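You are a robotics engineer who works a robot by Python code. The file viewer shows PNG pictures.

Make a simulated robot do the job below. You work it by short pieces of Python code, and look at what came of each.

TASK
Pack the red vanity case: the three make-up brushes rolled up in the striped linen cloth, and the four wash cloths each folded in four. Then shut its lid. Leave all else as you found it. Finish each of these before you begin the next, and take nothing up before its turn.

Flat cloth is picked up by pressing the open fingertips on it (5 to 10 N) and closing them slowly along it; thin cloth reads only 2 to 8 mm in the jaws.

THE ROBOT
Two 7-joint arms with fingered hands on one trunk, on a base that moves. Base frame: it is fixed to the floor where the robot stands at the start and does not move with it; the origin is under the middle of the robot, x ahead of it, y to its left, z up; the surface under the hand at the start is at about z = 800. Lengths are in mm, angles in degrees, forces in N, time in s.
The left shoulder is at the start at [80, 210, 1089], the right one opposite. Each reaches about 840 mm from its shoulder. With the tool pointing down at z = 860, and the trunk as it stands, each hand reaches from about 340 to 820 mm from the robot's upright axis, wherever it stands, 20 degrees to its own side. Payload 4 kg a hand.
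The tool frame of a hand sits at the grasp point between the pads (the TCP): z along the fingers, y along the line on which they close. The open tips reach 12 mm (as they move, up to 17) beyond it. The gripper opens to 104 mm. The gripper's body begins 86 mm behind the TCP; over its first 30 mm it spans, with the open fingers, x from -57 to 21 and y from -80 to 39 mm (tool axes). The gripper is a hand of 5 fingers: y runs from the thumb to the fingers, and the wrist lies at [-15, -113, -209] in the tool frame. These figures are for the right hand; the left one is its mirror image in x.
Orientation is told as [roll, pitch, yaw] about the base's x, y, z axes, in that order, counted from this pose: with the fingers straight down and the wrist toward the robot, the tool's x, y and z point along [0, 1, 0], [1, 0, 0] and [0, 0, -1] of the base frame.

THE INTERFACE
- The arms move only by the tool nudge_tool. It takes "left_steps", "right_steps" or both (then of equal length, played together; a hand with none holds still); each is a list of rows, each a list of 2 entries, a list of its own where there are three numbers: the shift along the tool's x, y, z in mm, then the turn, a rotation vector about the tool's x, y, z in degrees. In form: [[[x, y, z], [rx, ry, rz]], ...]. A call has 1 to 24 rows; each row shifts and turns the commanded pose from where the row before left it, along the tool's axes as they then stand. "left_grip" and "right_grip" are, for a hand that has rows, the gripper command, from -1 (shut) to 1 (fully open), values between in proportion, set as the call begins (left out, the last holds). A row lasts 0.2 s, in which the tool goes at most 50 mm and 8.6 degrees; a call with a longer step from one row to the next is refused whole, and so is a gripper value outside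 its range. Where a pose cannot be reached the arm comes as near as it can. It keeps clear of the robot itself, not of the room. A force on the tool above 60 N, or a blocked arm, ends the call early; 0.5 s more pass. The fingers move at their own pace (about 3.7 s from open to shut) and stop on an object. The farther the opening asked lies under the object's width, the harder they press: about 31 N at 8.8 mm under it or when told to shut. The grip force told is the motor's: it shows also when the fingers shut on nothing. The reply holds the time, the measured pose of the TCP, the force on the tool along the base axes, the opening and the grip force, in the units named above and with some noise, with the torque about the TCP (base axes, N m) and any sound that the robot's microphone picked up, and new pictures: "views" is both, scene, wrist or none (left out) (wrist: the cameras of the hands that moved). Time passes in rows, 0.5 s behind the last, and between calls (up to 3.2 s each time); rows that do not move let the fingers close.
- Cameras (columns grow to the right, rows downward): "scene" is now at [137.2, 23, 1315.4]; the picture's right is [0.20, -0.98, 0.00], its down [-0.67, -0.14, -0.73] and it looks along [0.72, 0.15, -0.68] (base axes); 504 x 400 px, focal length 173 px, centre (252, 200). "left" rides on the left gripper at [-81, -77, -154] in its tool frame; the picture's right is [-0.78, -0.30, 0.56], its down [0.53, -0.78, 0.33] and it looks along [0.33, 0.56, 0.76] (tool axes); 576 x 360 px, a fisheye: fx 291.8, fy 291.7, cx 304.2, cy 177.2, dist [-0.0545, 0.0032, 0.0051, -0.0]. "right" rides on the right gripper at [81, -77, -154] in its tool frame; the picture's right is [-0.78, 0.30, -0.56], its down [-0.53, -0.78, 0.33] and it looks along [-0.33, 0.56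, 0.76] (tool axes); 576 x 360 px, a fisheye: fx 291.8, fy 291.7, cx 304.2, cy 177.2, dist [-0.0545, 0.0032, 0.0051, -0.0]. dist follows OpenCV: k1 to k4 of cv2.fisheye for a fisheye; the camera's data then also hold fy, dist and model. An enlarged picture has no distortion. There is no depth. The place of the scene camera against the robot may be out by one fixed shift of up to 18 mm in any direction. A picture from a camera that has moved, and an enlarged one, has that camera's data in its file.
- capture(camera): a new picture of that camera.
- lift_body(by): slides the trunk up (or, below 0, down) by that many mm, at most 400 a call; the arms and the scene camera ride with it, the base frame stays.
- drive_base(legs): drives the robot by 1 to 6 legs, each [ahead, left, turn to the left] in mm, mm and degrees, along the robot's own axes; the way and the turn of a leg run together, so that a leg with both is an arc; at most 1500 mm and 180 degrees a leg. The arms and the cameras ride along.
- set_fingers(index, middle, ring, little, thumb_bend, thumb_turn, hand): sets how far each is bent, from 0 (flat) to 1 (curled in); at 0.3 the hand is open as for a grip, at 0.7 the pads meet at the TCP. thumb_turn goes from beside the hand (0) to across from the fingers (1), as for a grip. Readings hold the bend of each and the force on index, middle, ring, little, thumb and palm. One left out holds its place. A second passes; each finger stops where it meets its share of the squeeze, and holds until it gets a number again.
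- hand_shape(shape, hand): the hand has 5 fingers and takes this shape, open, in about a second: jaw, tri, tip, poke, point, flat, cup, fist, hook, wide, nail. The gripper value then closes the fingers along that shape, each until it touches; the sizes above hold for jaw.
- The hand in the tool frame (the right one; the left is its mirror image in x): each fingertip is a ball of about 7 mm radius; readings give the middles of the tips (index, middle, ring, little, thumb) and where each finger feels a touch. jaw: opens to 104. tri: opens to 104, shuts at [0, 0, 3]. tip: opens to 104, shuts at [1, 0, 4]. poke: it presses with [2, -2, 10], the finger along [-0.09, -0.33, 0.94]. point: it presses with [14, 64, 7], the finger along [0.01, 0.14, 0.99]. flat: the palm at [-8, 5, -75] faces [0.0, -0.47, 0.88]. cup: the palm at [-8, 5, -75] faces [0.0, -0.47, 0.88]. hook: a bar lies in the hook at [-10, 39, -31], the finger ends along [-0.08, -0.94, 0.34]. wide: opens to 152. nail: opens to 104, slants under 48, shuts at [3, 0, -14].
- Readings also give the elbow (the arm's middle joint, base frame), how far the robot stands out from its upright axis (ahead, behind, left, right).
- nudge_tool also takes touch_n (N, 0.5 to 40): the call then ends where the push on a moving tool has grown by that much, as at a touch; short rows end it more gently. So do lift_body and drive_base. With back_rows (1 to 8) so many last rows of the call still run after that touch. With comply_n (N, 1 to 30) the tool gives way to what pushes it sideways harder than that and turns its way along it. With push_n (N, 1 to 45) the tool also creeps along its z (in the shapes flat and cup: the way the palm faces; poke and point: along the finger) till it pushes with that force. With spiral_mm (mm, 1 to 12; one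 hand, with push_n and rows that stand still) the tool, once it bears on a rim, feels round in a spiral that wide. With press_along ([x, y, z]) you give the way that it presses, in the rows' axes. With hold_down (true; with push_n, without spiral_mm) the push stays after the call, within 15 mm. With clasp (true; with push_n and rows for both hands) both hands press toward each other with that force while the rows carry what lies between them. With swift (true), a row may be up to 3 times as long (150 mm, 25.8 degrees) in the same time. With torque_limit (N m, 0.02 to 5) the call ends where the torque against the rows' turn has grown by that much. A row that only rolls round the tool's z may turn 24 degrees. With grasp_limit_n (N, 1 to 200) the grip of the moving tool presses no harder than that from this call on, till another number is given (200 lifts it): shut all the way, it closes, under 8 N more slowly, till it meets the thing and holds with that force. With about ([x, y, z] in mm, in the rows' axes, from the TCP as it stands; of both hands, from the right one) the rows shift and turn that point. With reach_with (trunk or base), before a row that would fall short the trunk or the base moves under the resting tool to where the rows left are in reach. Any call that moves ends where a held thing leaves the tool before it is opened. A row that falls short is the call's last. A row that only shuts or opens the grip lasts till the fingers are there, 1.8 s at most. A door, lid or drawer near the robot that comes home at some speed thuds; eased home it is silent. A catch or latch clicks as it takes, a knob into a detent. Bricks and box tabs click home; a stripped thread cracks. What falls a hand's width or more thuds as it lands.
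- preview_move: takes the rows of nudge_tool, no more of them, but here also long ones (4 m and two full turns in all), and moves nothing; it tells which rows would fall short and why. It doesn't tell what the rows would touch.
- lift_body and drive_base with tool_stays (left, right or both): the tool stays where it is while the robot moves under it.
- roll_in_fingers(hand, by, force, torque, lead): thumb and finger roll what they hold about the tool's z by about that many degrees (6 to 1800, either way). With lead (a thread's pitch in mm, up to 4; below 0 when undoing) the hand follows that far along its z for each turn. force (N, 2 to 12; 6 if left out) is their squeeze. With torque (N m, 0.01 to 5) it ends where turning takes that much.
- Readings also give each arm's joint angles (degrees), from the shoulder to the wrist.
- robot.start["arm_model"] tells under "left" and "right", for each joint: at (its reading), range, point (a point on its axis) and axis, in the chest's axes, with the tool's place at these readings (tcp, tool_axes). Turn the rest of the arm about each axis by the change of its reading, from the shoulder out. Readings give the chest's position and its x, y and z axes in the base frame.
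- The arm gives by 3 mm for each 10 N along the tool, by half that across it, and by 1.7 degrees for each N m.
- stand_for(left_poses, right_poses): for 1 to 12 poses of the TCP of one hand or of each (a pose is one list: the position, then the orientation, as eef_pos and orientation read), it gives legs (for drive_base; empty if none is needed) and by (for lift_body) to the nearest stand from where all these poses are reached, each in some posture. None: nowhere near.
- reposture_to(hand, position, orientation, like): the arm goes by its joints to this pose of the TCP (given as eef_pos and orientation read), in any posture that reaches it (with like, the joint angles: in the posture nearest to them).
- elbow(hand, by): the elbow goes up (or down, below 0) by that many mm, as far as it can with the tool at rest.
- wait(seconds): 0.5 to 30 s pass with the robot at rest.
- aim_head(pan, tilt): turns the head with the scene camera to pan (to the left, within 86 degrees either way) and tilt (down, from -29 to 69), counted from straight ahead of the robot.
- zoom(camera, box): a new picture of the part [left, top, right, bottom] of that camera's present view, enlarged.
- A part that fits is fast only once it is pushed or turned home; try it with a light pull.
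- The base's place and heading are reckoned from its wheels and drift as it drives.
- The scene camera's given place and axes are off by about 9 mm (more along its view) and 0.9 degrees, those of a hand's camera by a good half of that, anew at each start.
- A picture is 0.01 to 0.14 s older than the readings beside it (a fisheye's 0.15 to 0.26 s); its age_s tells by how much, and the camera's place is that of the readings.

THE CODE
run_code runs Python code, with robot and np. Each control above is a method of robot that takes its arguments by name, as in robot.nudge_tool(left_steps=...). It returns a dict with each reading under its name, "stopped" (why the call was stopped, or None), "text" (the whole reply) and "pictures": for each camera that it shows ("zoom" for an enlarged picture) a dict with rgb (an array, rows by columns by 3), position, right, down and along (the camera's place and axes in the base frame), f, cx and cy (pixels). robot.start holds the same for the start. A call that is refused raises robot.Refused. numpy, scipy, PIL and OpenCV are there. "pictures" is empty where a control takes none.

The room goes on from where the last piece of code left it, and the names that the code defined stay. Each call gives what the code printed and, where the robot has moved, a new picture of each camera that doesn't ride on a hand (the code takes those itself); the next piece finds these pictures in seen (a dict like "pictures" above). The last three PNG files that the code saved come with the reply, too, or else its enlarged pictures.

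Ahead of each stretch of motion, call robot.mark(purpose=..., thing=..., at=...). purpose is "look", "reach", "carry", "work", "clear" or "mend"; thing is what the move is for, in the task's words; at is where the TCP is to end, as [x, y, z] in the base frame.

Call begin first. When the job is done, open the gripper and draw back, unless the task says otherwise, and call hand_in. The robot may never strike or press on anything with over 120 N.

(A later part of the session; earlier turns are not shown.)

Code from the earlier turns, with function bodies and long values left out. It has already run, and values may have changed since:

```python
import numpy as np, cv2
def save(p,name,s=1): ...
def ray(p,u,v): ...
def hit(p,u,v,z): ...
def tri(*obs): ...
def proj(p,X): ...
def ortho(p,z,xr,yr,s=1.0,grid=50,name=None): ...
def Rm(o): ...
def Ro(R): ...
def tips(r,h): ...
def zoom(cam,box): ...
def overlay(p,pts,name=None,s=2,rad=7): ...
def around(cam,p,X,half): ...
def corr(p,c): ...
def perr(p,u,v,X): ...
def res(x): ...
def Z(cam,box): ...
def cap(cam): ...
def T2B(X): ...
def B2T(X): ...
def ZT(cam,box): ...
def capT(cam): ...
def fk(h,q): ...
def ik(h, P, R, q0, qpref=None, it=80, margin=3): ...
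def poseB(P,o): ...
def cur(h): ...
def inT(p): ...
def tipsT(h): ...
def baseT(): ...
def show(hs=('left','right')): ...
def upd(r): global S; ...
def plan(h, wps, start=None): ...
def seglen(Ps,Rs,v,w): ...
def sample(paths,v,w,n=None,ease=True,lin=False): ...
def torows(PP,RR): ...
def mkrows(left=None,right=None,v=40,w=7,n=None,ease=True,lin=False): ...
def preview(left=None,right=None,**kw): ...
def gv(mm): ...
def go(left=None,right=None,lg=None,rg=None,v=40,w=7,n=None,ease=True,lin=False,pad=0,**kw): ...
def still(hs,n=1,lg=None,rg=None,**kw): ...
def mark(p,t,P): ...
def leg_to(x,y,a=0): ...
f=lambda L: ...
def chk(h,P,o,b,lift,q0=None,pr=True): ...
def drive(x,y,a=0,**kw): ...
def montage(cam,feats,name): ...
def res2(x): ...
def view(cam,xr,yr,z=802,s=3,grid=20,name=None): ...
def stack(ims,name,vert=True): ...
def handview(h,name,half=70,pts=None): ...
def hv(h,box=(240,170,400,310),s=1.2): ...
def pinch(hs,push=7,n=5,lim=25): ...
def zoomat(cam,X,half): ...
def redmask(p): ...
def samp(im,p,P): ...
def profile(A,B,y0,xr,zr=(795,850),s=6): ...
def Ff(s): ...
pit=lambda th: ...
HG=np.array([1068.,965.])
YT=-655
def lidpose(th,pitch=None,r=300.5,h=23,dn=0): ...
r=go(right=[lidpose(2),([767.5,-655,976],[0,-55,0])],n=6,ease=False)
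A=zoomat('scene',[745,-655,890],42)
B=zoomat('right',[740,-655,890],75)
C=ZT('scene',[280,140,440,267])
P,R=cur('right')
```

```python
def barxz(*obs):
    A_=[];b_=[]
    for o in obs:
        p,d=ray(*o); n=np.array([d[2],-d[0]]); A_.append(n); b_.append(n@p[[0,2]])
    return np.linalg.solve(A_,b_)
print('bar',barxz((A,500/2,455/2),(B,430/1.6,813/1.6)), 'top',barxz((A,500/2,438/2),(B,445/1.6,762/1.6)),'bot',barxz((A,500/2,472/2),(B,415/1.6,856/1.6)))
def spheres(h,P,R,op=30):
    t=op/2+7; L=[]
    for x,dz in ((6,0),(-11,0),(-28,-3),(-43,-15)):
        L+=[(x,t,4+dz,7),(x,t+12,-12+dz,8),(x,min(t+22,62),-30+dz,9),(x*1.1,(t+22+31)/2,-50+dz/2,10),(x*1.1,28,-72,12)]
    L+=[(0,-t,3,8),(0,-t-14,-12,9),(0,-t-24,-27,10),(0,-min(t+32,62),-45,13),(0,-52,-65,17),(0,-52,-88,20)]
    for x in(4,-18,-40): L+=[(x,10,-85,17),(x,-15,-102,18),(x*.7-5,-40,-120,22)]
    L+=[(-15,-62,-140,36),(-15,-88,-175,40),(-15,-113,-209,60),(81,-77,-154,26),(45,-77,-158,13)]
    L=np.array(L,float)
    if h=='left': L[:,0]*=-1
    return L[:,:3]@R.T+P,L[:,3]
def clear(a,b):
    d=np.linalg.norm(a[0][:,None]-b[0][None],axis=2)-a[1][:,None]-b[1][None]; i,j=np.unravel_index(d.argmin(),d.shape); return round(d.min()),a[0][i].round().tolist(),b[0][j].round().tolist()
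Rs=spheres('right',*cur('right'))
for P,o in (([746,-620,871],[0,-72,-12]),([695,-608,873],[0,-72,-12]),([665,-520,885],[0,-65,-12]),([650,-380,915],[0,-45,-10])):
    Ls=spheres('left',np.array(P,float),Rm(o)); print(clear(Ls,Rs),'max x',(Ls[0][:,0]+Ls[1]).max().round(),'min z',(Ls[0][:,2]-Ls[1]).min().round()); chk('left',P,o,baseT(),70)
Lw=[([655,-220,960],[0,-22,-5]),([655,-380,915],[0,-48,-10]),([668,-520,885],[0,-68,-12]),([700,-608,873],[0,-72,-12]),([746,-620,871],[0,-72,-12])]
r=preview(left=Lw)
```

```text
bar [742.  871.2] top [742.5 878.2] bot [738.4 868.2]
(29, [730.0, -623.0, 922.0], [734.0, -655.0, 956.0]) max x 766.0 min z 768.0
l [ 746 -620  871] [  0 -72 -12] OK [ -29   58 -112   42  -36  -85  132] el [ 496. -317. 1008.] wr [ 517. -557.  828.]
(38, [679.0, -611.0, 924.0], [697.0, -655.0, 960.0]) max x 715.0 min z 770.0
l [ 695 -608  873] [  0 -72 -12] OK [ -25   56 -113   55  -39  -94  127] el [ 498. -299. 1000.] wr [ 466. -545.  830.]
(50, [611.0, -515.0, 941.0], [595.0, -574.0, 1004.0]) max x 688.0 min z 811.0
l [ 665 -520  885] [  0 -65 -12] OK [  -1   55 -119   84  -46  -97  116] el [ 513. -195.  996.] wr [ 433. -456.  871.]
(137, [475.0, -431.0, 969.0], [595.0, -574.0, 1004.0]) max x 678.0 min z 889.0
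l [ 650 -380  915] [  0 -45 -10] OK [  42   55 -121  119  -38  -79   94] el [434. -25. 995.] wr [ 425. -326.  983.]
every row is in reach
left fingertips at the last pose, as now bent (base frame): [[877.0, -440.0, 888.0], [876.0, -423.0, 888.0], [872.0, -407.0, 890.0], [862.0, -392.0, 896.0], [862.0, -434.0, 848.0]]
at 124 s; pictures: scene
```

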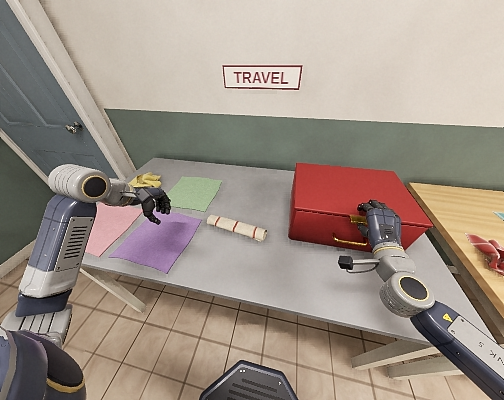

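```python
best=[]
for pt in (-60,-56,-52,-48,-44):
  for yw in (-5,-12,-20,-28):
    for rl in (0,-10):
      for y in (-612,-620):
        R=Rm([rl,pt,yw]); P=np.array([742.5,y,871.5])+R@[0,0,2]; Ls=spheres('left',P,R,26)
        c=clear(Ls,Rs)[0]; mx=(Ls[0][:,0]+Ls[1]).max(); mz=(Ls[0][:,2]-Ls[1]).min()
        if mx<770 and mz>828: best.append((c,rl,pt,yw,y,round(mx),round(mz)))
for b in sorted(best)[::-1][:10]: print(b)
```

```text
(28, 0, -56, -12, -612, 769, 834)
(27, -10, -56, -5, -612, 769, 830)
(26, -10, -56, -5, -620, 769, 830)
(23, 0, -56, -5, -612, 767, 834)
(22, 0, -52, -12, -612, 770, 842)
(21, 0, -56, -12, -620, 769, 834)
(19, 0, -52, -12, -620, 770, 842)
(17, 0, -56, -5, -620, 767, 834)
(15, 0, -52, -5, -612, 767, 842)
(10, 0, -52, -5, -620, 767, 842)
at 124 s; pictures: none, as the robot has not moved
```

```python
oH=[0,-55,-11]; PH=np.array([742.5,-615,871.5])+Rm(oH)@[0,0,2]; zH=Rm(oH)[:,2]
Lw=[([655,-220,960],[0,-20,-5]),([658,-380,920],[0,-42,-9]),([670,-520,890],[0,-55,-11]),([703,-603,882],oH)]
for P,o in Lw+[(PH,oH)]:
    Ls=spheres('left',np.array(P,float),Rm(o)); print(clear(Ls,Rs),'min z',(Ls[0][:,2]-Ls[1]).min().round())
r=preview(left=Lw+[(PH,oH)])
mark('reach','handle of the vanity case, to hold the case down',PH)
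go(left=Lw,lg=30,v=38); show()
save(capT('left'),'a.png',1.8); save(ZT('scene',[270,170,420,289]),'b.png',2); print(tipsT('left').round())
```

```text
(250, [523.0, -290.0, 1078.0], [595.0, -574.0, 1004.0]) min z 942.0
(125, [487.0, -435.0, 983.0], [595.0, -574.0, 1004.0]) min z 895.0
(42, [607.0, -512.0, 947.0], [595.0, -574.0, 1004.0]) min z 857.0
(15, [520.0, -650.0, 907.0], [529.0, -670.0, 1006.0]) min z 849.0
(24, [701.0, -614.0, 935.0], [697.0, -655.0, 960.0]) min z 838.0
every row is in reach
left fingertips at the last pose, as now bent (base frame): [[879.0, -436.0, 884.0], [878.0, -419.0, 884.0], [874.0, -403.0, 886.0], [866.0, -388.0, 895.0], [853.0, -430.0, 849.0]]
left [ 702.5 -601.3  880. ] [  0.3 -55.1 -11.1] open 30.6 gf 0.1 F [ 0.9 -1.1 -0.7] ff [0.1, 0.0, 0.0, 0.0, 0.0, 0.0] q [87, -30, -124, 71, -120, -31, 95] el [ 243. -344.  893.]
right [ 764.9 -656.2  977.9] [ -0.1 -54.6   0. ] open 29.9 gf 0.1 F [-1.1 -0.8  1. ] ff [0.0, 0.0, 0.0, 0.0, 0.9, 0.1] q [74, 58, -106, 111, -40, -42, 94] el [ 316. -879. 1005.]
t 128.6 base [ 183.4 -415.8    0. ] chest z 1158.4 stopped None
[[ 718. -610.  896.]
 [ 721. -594.  895.]
 [ 720. -577.  899.]
 [ 714. -561.  907.]
 [ 692. -599.  859.]]
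at 129 s; pictures: scene, a.png, b.png
```

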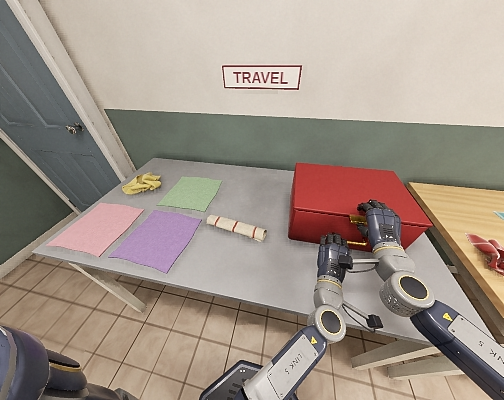

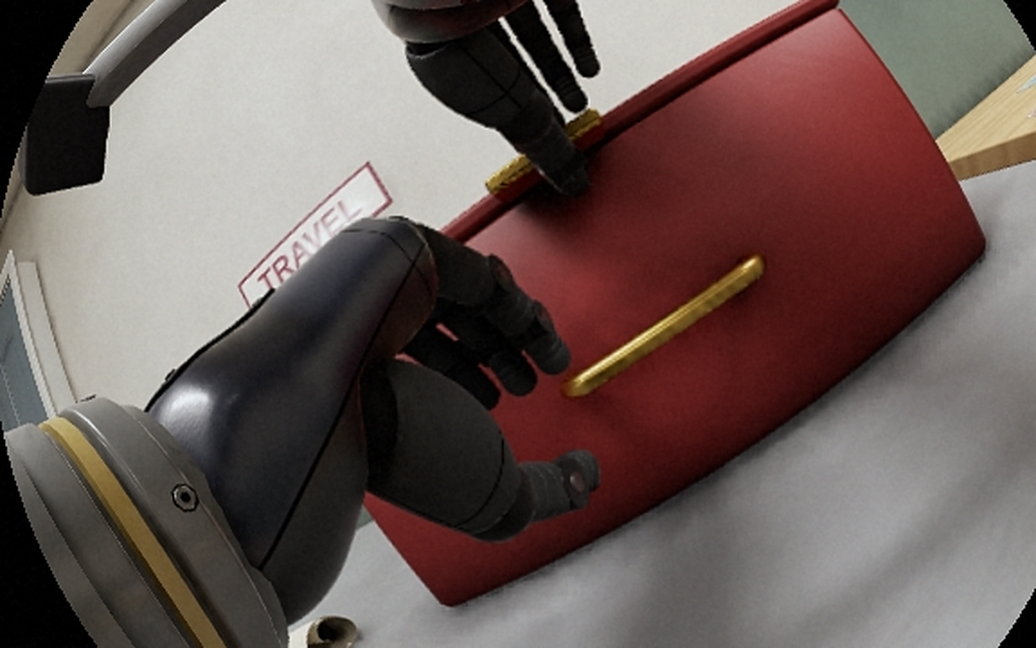

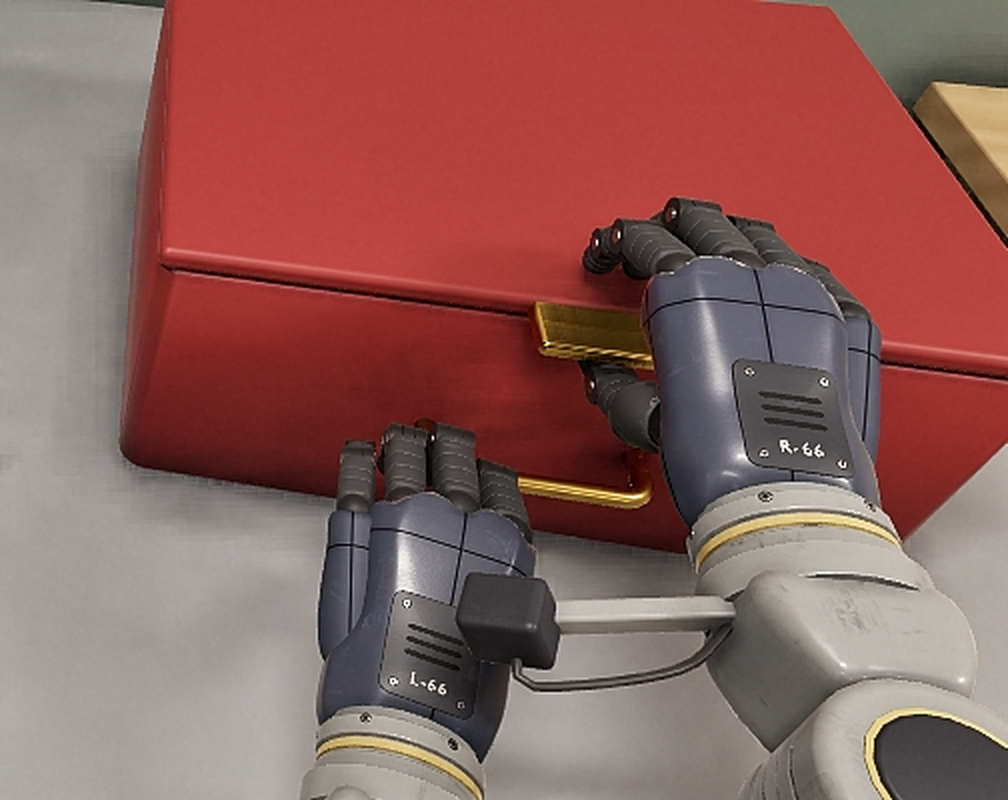

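```python
Lc=capT('left'); b1=barxz((A,500/2,455/2),(Lc,665/1.8,329/1.8)); b2=barxz((B,430/1.6,813/1.6),(Lc,665/1.8,329/1.8)); print(b1,b2)
bx=(b1+b2)/2
PH=np.array([bx[0],-617,bx[1]])+zH*2.5
go(left=[(PH+[-18,3,3],oH),(PH,oH)],v=10,touch_n=8); show(['left'])
still(['left'],n=3,lg=0,grasp_limit_n=200); show(); print(tipsT('left').round())
save(zoomat('left',PH,80),'a.png',1.6)
```

```text
[736.  878.8] [732.8 879.2]
left [ 736.  -617.8  878. ] [  0.4 -55.  -11.7] open 30.6 gf 0.1 F [-0.6  0.4  1.3] ff [0.0, 0.0, 0.0, 0.0, 0.0, 0.0] q [94, -37, -123, 63, -134, -27, 104] el [ 264. -376.  912.]
t 130.6 base [ 183.4 -415.8    0. ] chest z 1159.0 stopped None
left [ 735.8 -618.   876.1] [  0.6 -55.  -11.9] open 6.2 gf 23.8 F [-1.1 -1.9  0.2] ff [11.4, 11.1, 0.7, 0.0, 18.7, 0.0] q [94, -36, -124, 62, -134, -27, 104] el [ 264. -375.  911.]
right [ 764.9 -655.9  977.9] [ -0.  -54.6  -0. ] open 30.8 gf 0.1 F [-1.6  0.7  2.1] ff [0.0, 0.0, 0.0, 0.0, 1.5, 0.1] q [74, 58, -106, 111, -40, -42, 94] el [ 316. -879. 1005.]
t 132.9 base [ 183.3 -415.8    0. ] chest z 1159.0 stopped None
[[ 744. -624.  883.]
 [ 748. -609.  886.]
 [ 745. -592.  883.]
 [ 740. -575.  891.]
 [ 735. -617.  870.]]
at 133 s; pictures: scene, a.png
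```

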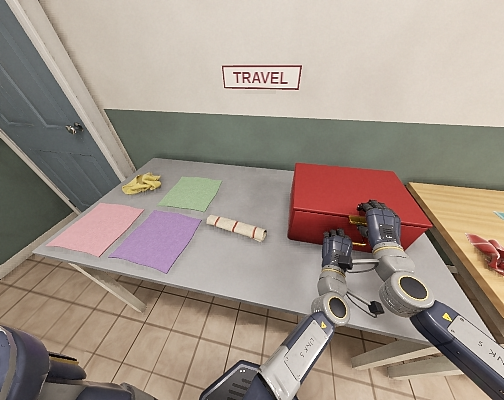

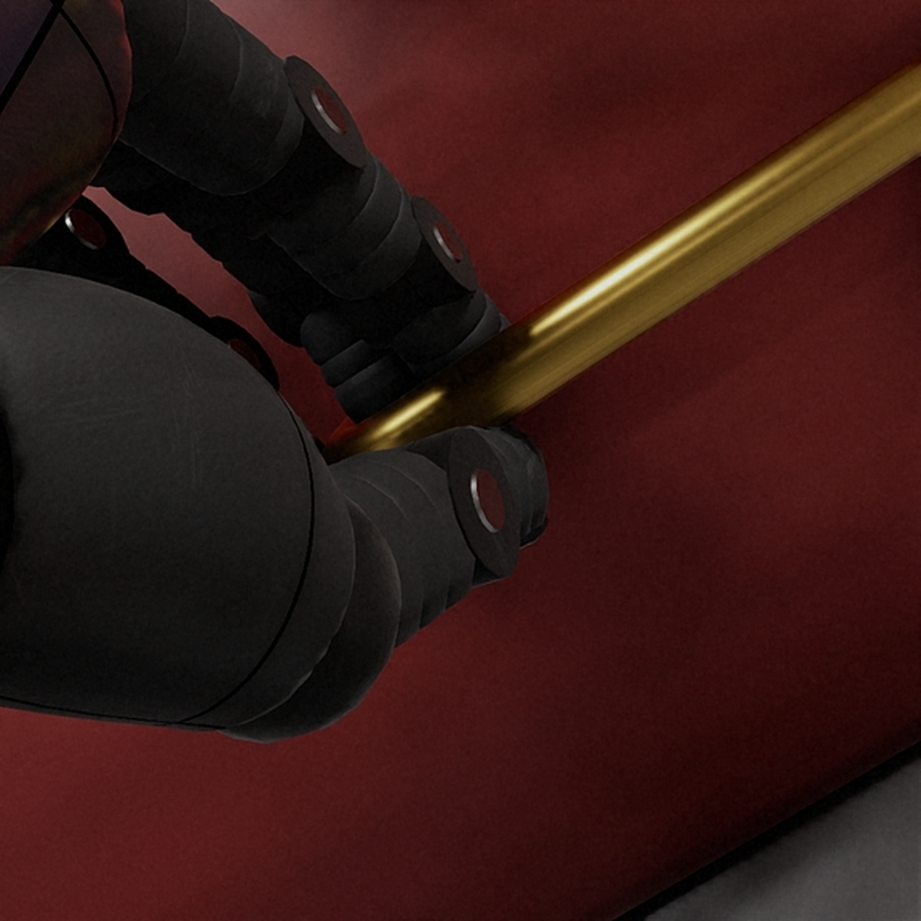

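```python
def extra(r):
    L=[l for l in r['text'].split('\n') if not l.startswith(('left','right','time_s','trunk','robot x','stands','chest','head'))]
    if L: print('NOTE',L)
mark('work','lid of the vanity case: open it',lidpose(80)[0])
P5=np.array(lidpose(4.5)[0])+[-4,0,0]
r=go(right=[(P5,[0,-55,0])],n=8,ease=False,touch_n=38,pad=2); show(); extra(r)
save(ZT('scene',[270,140,440,275]),'b.png',2); save(capT('left'),'a.png',1.8)
```

```text
left [ 735.7 -617.4  875.6] [  0.9 -55.1 -12.1] open 6.9 gf 31.0 F [-0.9  0.4 -4.9] ff [14.5, 11.5, 4.2, 0.0, 26.5, 0.0] q [94, -36, -124, 62, -134, -28, 104] el [ 264. -374.  911.]
right [ 765.4 -654.4 1003.8] [ -0.  -55.   -0.1] open 32.0 gf 0.0 F [ 1.9  0.1 -0.2] ff [0.1, 0.0, 0.1, 0.1, 1.3, 0.0] q [73, 62, -104, 114, -34, -44, 92] el [ 325. -886. 1021.]
t 136.1 base [ 183.4 -415.8    0. ] chest z 1159.1 stopped None
at 136 s; pictures: scene, b.png, a.png
```

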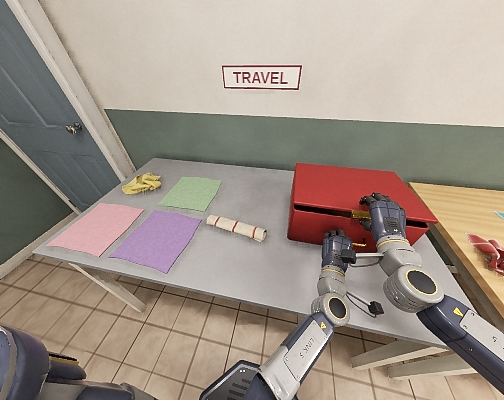

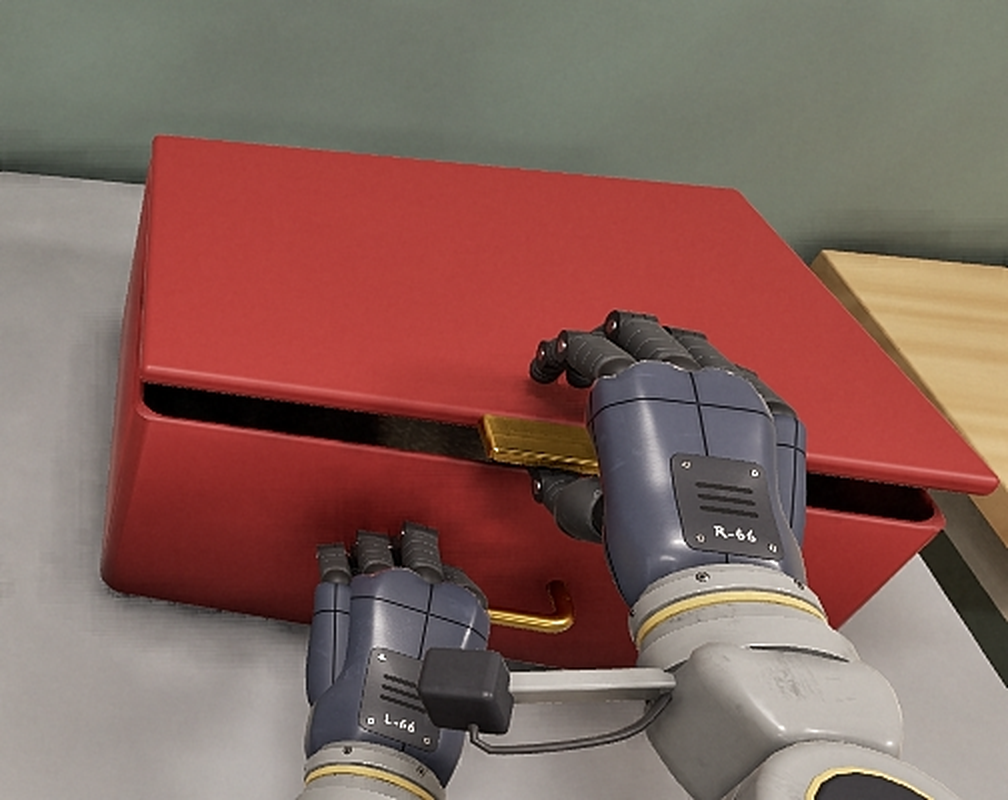

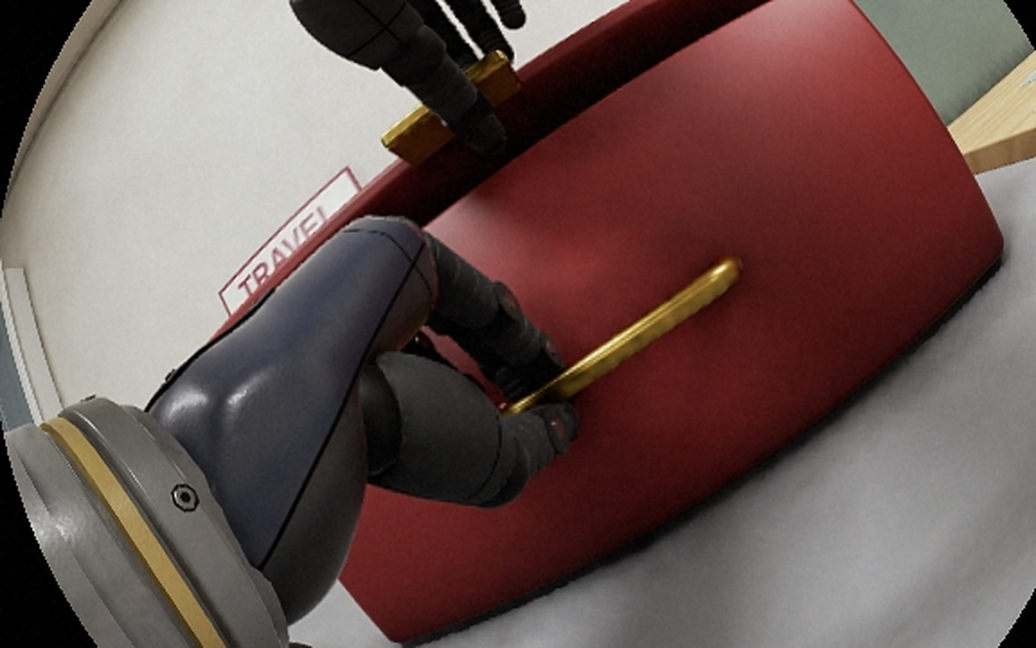

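```python
C=ZT('scene',[270,140,440,275]); print(hit(C,155/2,136/2,975).round(1),hit(C,735/2,189/2,975).round(1),hit(C,110/2,592/2,800).round(1))
HG=np.array([1064.,965.])
still(['left'],n=2,lg=32)
Lb=[([715,-611,880],oH),([690,-590,884],oH),([668,-500,892],[0,-53,-11]),([658,-370,925],[0,-38,-8]),([655,-210,965],[0,-15,-3]),([650,-50,975],[0,0,0])]
Rb_=[lidpose(t) for t in (9,16,30,46,63,80)]
r=preview(left=Lb,right=Rb_)
```

```text
[1062.  -455.5  975. ] [1059.1 -853.5  975. ] [ 764.4 -458.   800. ]
every row is in reach
left fingertips at the last pose, as now bent (base frame): [[670.0, 100.0, 968.0], [672.0, 117.0, 968.0], [664.0, 132.0, 972.0], [661.0, 147.0, 984.0], [623.0, 95.0, 970.0]]
right fingertips at the last pose, as now bent (base frame): [[1161.0, -396.0, 1275.0], [1165.0, -413.0, 1275.0], [1167.0, -429.0, 1279.0], [1164.0, -446.0, 1289.0], [1130.0, -409.0, 1245.0]]
at 138 s; pictures: scene, 385_zoom.png
```

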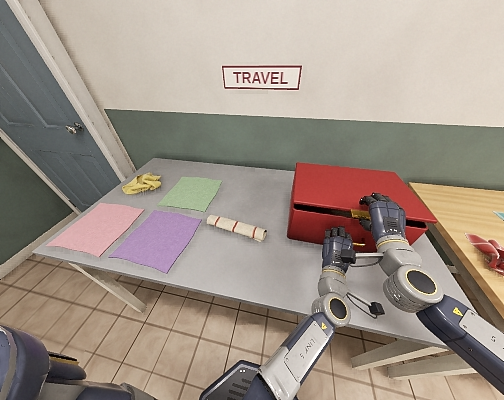

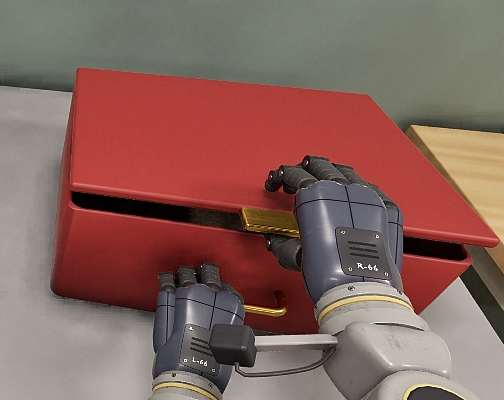

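```python
HG=np.array([1063.,965.]); Rb_=[lidpose(t) for t in (9,16,30,46,63,80)]
r=go(left=Lb,right=Rb_,v=36); show(); extra(r)
save(zoomat('right',cur('right')[0],90),'a.png',1.6); save(ZT('scene',[250,40,504,260]),'b.png',2)
```

```text
left [650.8 -50.2 972.1] [-0.4  0.3  0.2] open 31.1 gf 0.1 F [ 0.9 -1.5  0. ] ff [0.1, 0.0, 0.1, 0.0, 0.0, 0.0] q [60, 46, -34, 108, 41, -104, 0] el [361. -23. 939.]
right [1022.4 -654.8 1262.7] [ -0.1 -43.4   0.2] open 31.5 gf 0.1 F [-0.   1.1  2.4] ff [0.0, 0.1, 0.0, 0.0, 0.3, 0.0] q [23, 106, -77, 36, 62, -33, 25] el [ 526. -757. 1235.]
t 143.4 base [ 183.4 -415.8    0. ] chest z 1159.3 stopped None
at 143 s; pictures: scene, a.png, b.png
```

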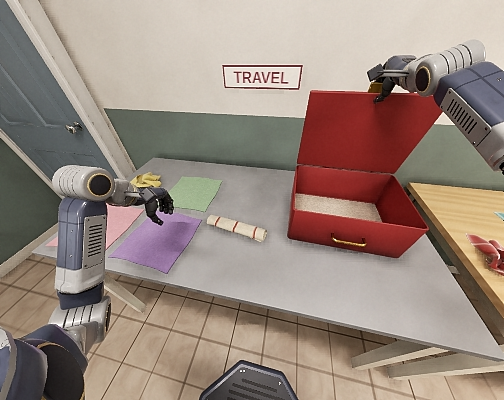

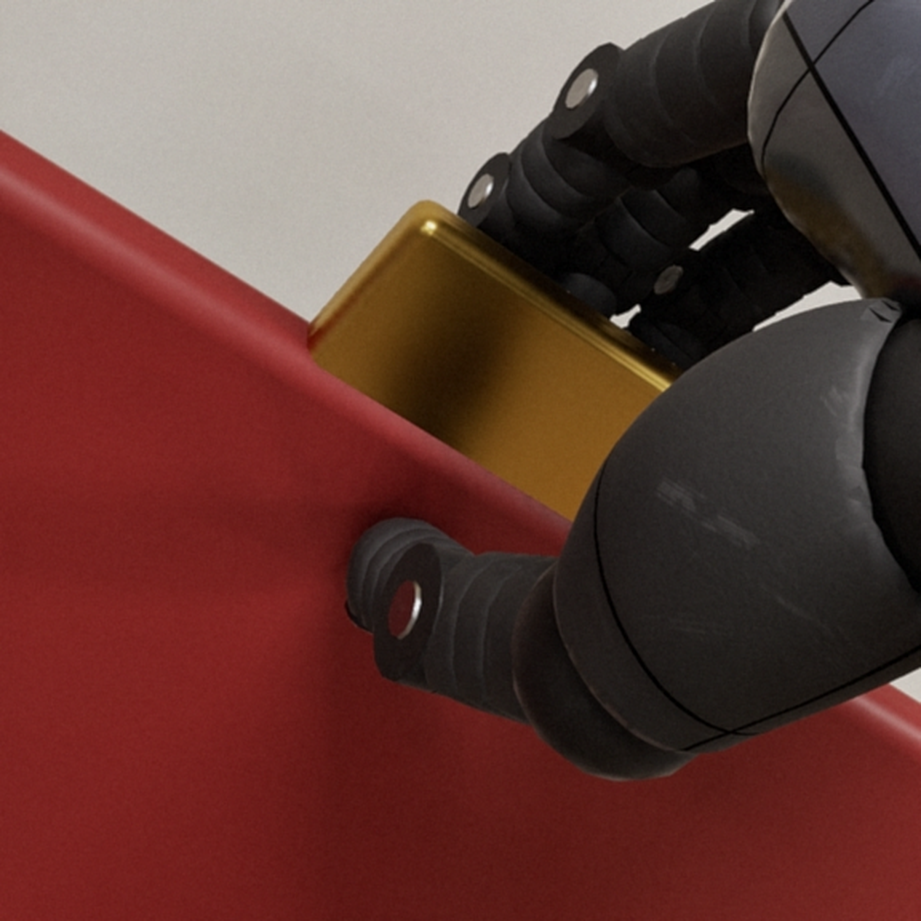

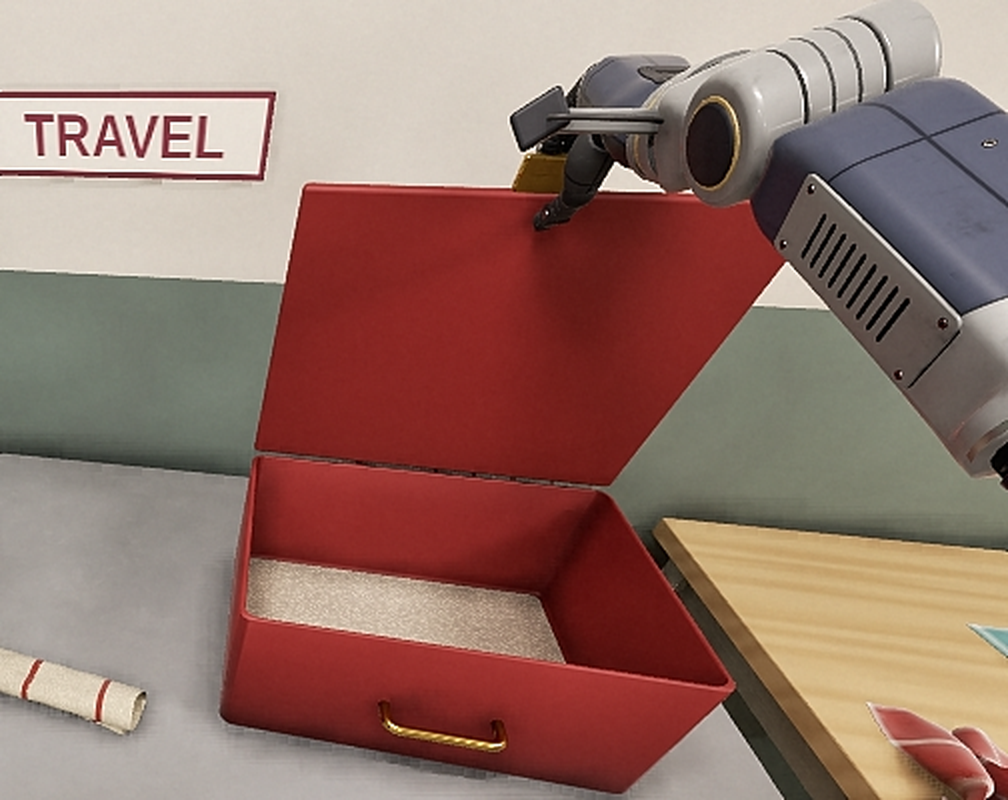

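```python
mark('work','lid of the vanity case: open it',[1127,-655,1262])
r=upd(robot.drive_base(legs=[[105,0,0]],touch_n=6)); show(); extra(r)
A=zoomat('right',cur('right')[0],90); save(A,'a.png',1.6); C=ZT('scene',[250,40,504,260]); save(C,'b.png',2)
```

```text
left [757.9 -53.7 972.2] [-0.3  0.3 -0.2] open 31.1 gf 0.0 F [ 2.  -0.5 -1.1] ff [0.0, 0.1, 0.1, 0.1, 0.0, 0.1] q [60, 46, -34, 108, 41, -104, 0] el [468. -25. 939.]
right [1125.1 -661.4 1262.5] [ -0.1 -43.3  -0.2] open 30.1 gf 0.0 F [1.5 0.9 0.7] ff [1.5, 0.0, 0.0, 0.1, 1.6, 0.0] q [23, 106, -77, 36, 62, -33, 25] el [ 628. -760. 1235.]
t 147.7 base [ 291.8 -418.7   -0.7] chest z 1159.3 stopped None
at 148 s; pictures: scene, a.png, b.png
```

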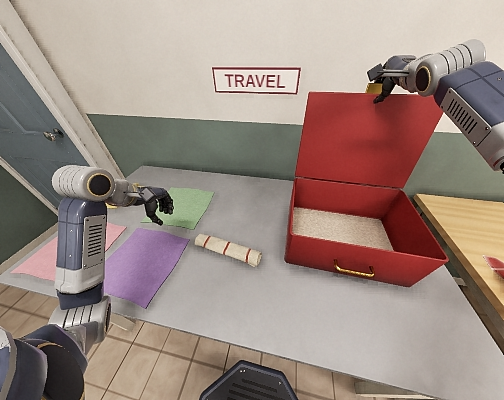

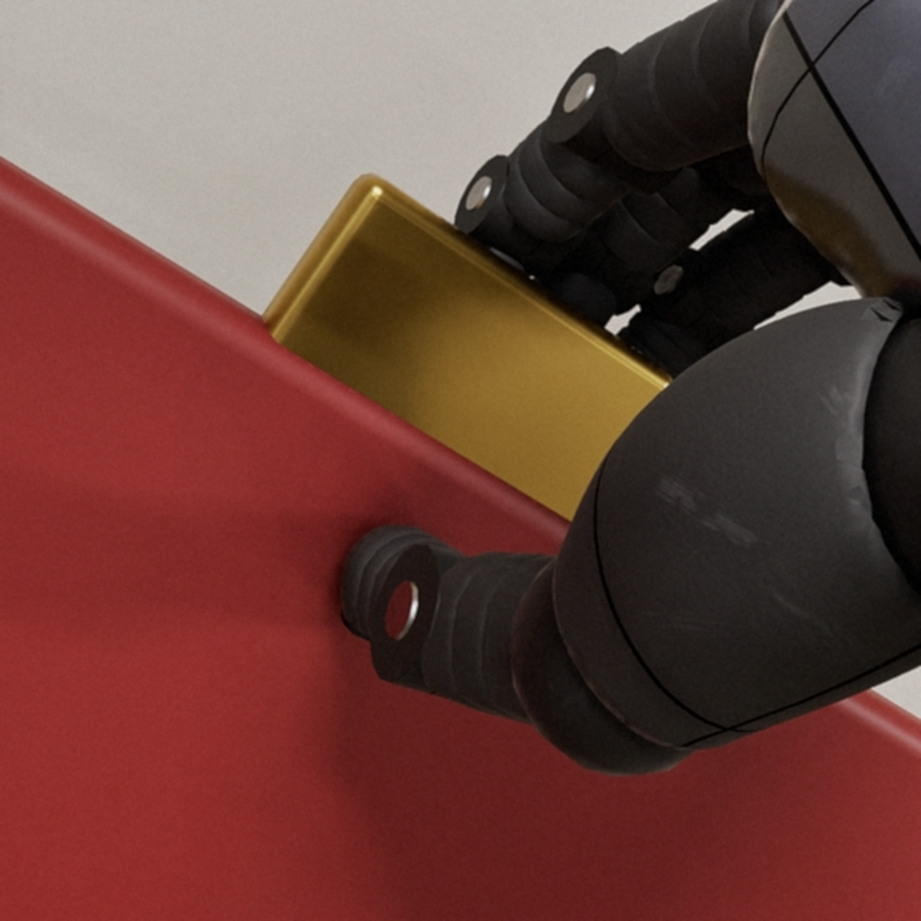

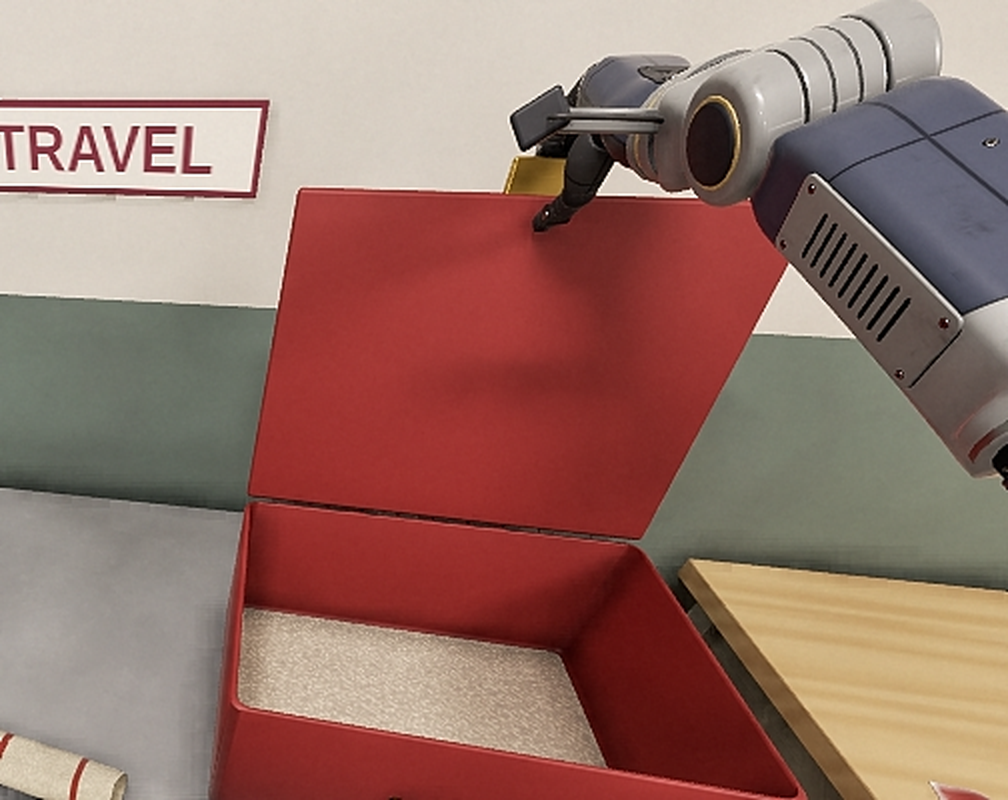

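```python
YT=-660
W_=[lidpose(103,-43,r=303),lidpose(107,-44,r=303)]; print(W_); r=preview(right=W_)
mark('work','lid of the vanity case: ease it to its stop',W_[-1][0])
r=go(right=W_,n=6,ease=False,touch_n=5,rg=33); show(['right']); extra(r)
A=zoomat('right',cur('right')[0],90); save(A,'a.png',1.6); C=ZT('scene',[250,40,504,260]); save(C,'b.png',2)
```

```text
[([np.float64(1134.935194853639), -660, np.float64(1259.362596347273)], [0, -43, 0]), ([np.float64(1153.5268288087389), -660, np.float64(1254.1677731536186)], [0, -44, 0])]
every row is in reach
right fingertips at the last pose, as now bent (base frame): [[1289.0, -373.0, 1267.0], [1293.0, -389.0, 1267.0], [1295.0, -405.0, 1270.0], [1291.0, -423.0, 1280.0], [1258.0, -386.0, 1236.0]]
STOP: stopped in row 6 (right hand): the force on the tool changed by as much as was asked; the commanded pose now lies on the row's line, as far along as the tool got
right [1143.1 -660.1 1257.7] [  0.  -43.2  -0.2] open 32.2 gf 0.1 F [2.3 0.6 4. ] ff [2.0, 0.0, 1.5, 0.1, 2.8, 0.0] q [18, 105, -75, 27, 65, -31, 18] el [ 640. -736. 1231.]
t 149.4 base [ 291.8 -418.8   -0.7] chest z 1159.3 stopped stopped in row 6 (right hand): the force on the tool changed by as much as was asked; the commanded pose now lies on the row's line, as far along as the tool got
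NOTE ["stopped in row 6 (right hand): the force on the tool changed by as much as was asked; the commanded pose now lies on the row's line, as far along as the tool got"]
at 149 s; pictures: scene, a.png, b.png
```

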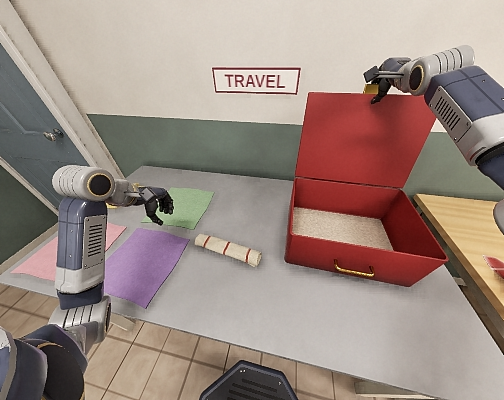

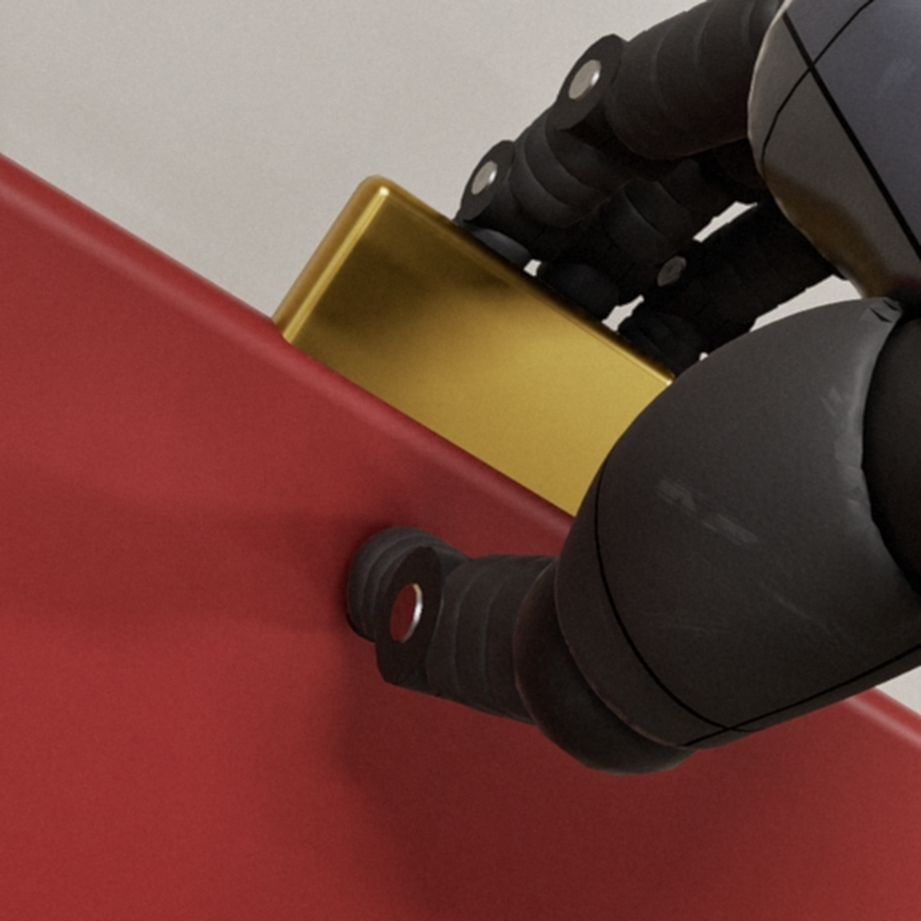

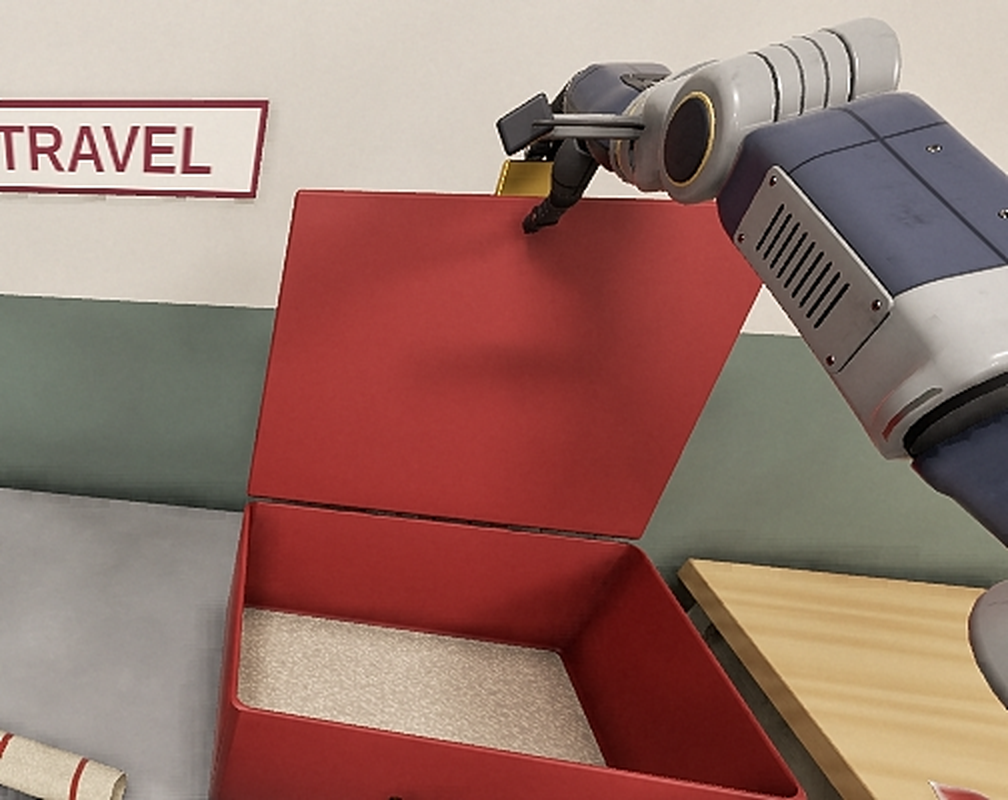

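```python
mark('clear','lid of the vanity case',[1000,-560,1230])
still(['right'],n=2,rg=62)
go(right=[([1137,-660,1277],[0,-43,0]),([1085,-650,1292],[0,-40,0]),([960,-520,1190],[0,-20,-3]),([830,-330,1000],[0,-3,-7]),([780,-238,885],[0,0,-8])],left=[([756,-52,972],[0,0,0]),([752,-40,973],[0,0,0]),([735,20,976],[0,0,0]),([705,80,980],[0,0,0]),([690,110,980],[0,0,0])],rg=76,v=42) if False else None
r=go(right=[([1137,-660,1277],[0,-43,0]),([1085,-650,1292],[0,-40,0]),([1000,-580,1240],[0,-28,-2])],v=32); show(['right']); extra(r)
C=ZT('scene',[250,40,504,300]); save(C,'b.png',2); save(capT('right'),'a.png',1.8)
```

```text
right [ 999.7 -579.8 1240.5] [ -0.1 -28.1  -1.6] open 60.5 gf 0.0 F [-0.3 -0.2  1.2] ff [0.0, 0.0, 0.0, 0.0, 0.0, 0.0] q [28, 106, -66, 66, 52, -68, 42] el [ 617. -781. 1233.]
t 152.9 base [ 291.8 -418.8   -0.7] chest z 1159.4 stopped None
at 153 s; pictures: scene, b.png, a.png
```

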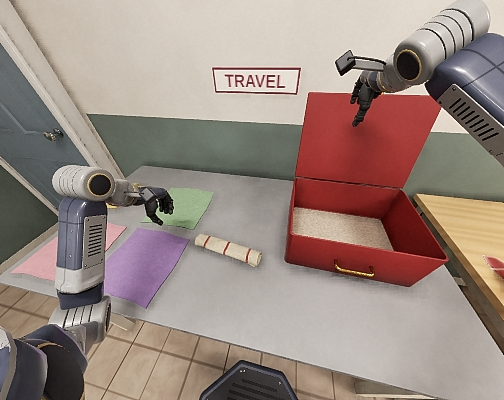

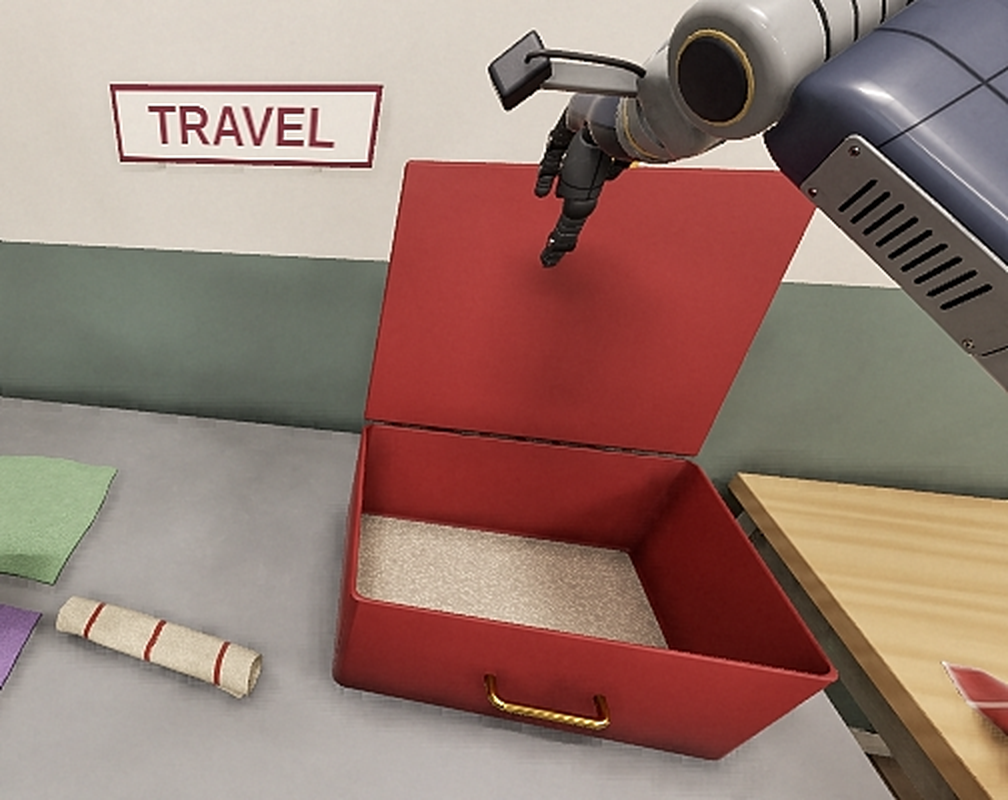

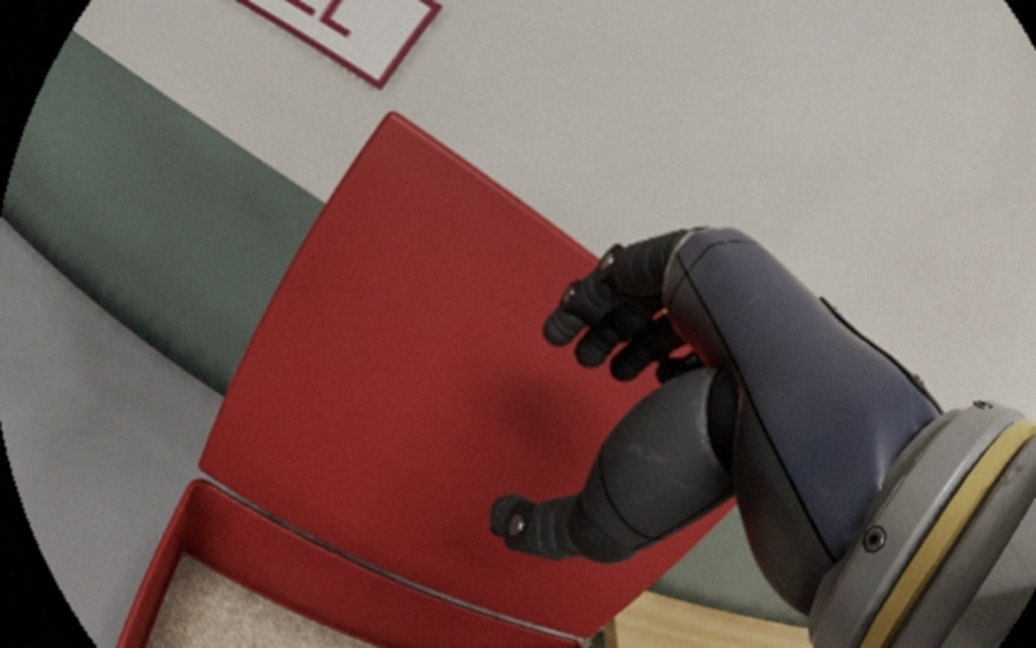

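```python
Rr=capT('right')
print('floor bl',tri((C,364/2,515/2),(Rr,185/1.8,556/1.8)),'rim bl',tri((C,367/2,424/2),(Rr,193/1.8,480/1.8)),'lid top l',tri((C,407/2,161/2),(Rr,392/1.8,112/1.8)))
for n,uv in dict(bl=(366,425),br=(696,461),fl=(352,600),fr=(836,680)).items(): print('rim',n,hit(C,uv[0]/2,uv[1]/2,963).round(1))
for z in (805,810): print('floor',z,hit(C,364/2,515/2,z).round(),hit(C,631/2,551/2,z).round())
stack([view('scene',(690,880),(-420,-60),812,3),view('scene',(740,1090),(-880,-430),963,2)],'a.png'); save(zoomat('scene',[765,-355,815],42),'b.png',2)
```

```text
floor bl (array([1048.6, -474.6,  812.8]), [5.8, 5.8]) rim bl (array([1053.5, -458.9,  971.7]), [1.4, 1.4]) lid top l (array([1150.5, -459.2, 1254.1]), [0.1, 0.1])
rim bl [1063.  -460.1  963. ]
rim br [1056.5 -855.9  963. ]
rim fl [ 768.8 -451.4  963. ]
rim fr [ 761.6 -844.2  963. ]
floor 805 [1055. -481.  805.] [1050. -851.  805.]
floor 810 [1049. -480.  810.] [1045. -848.  810.]
at 153 s; pictures: a.png, b.png
```

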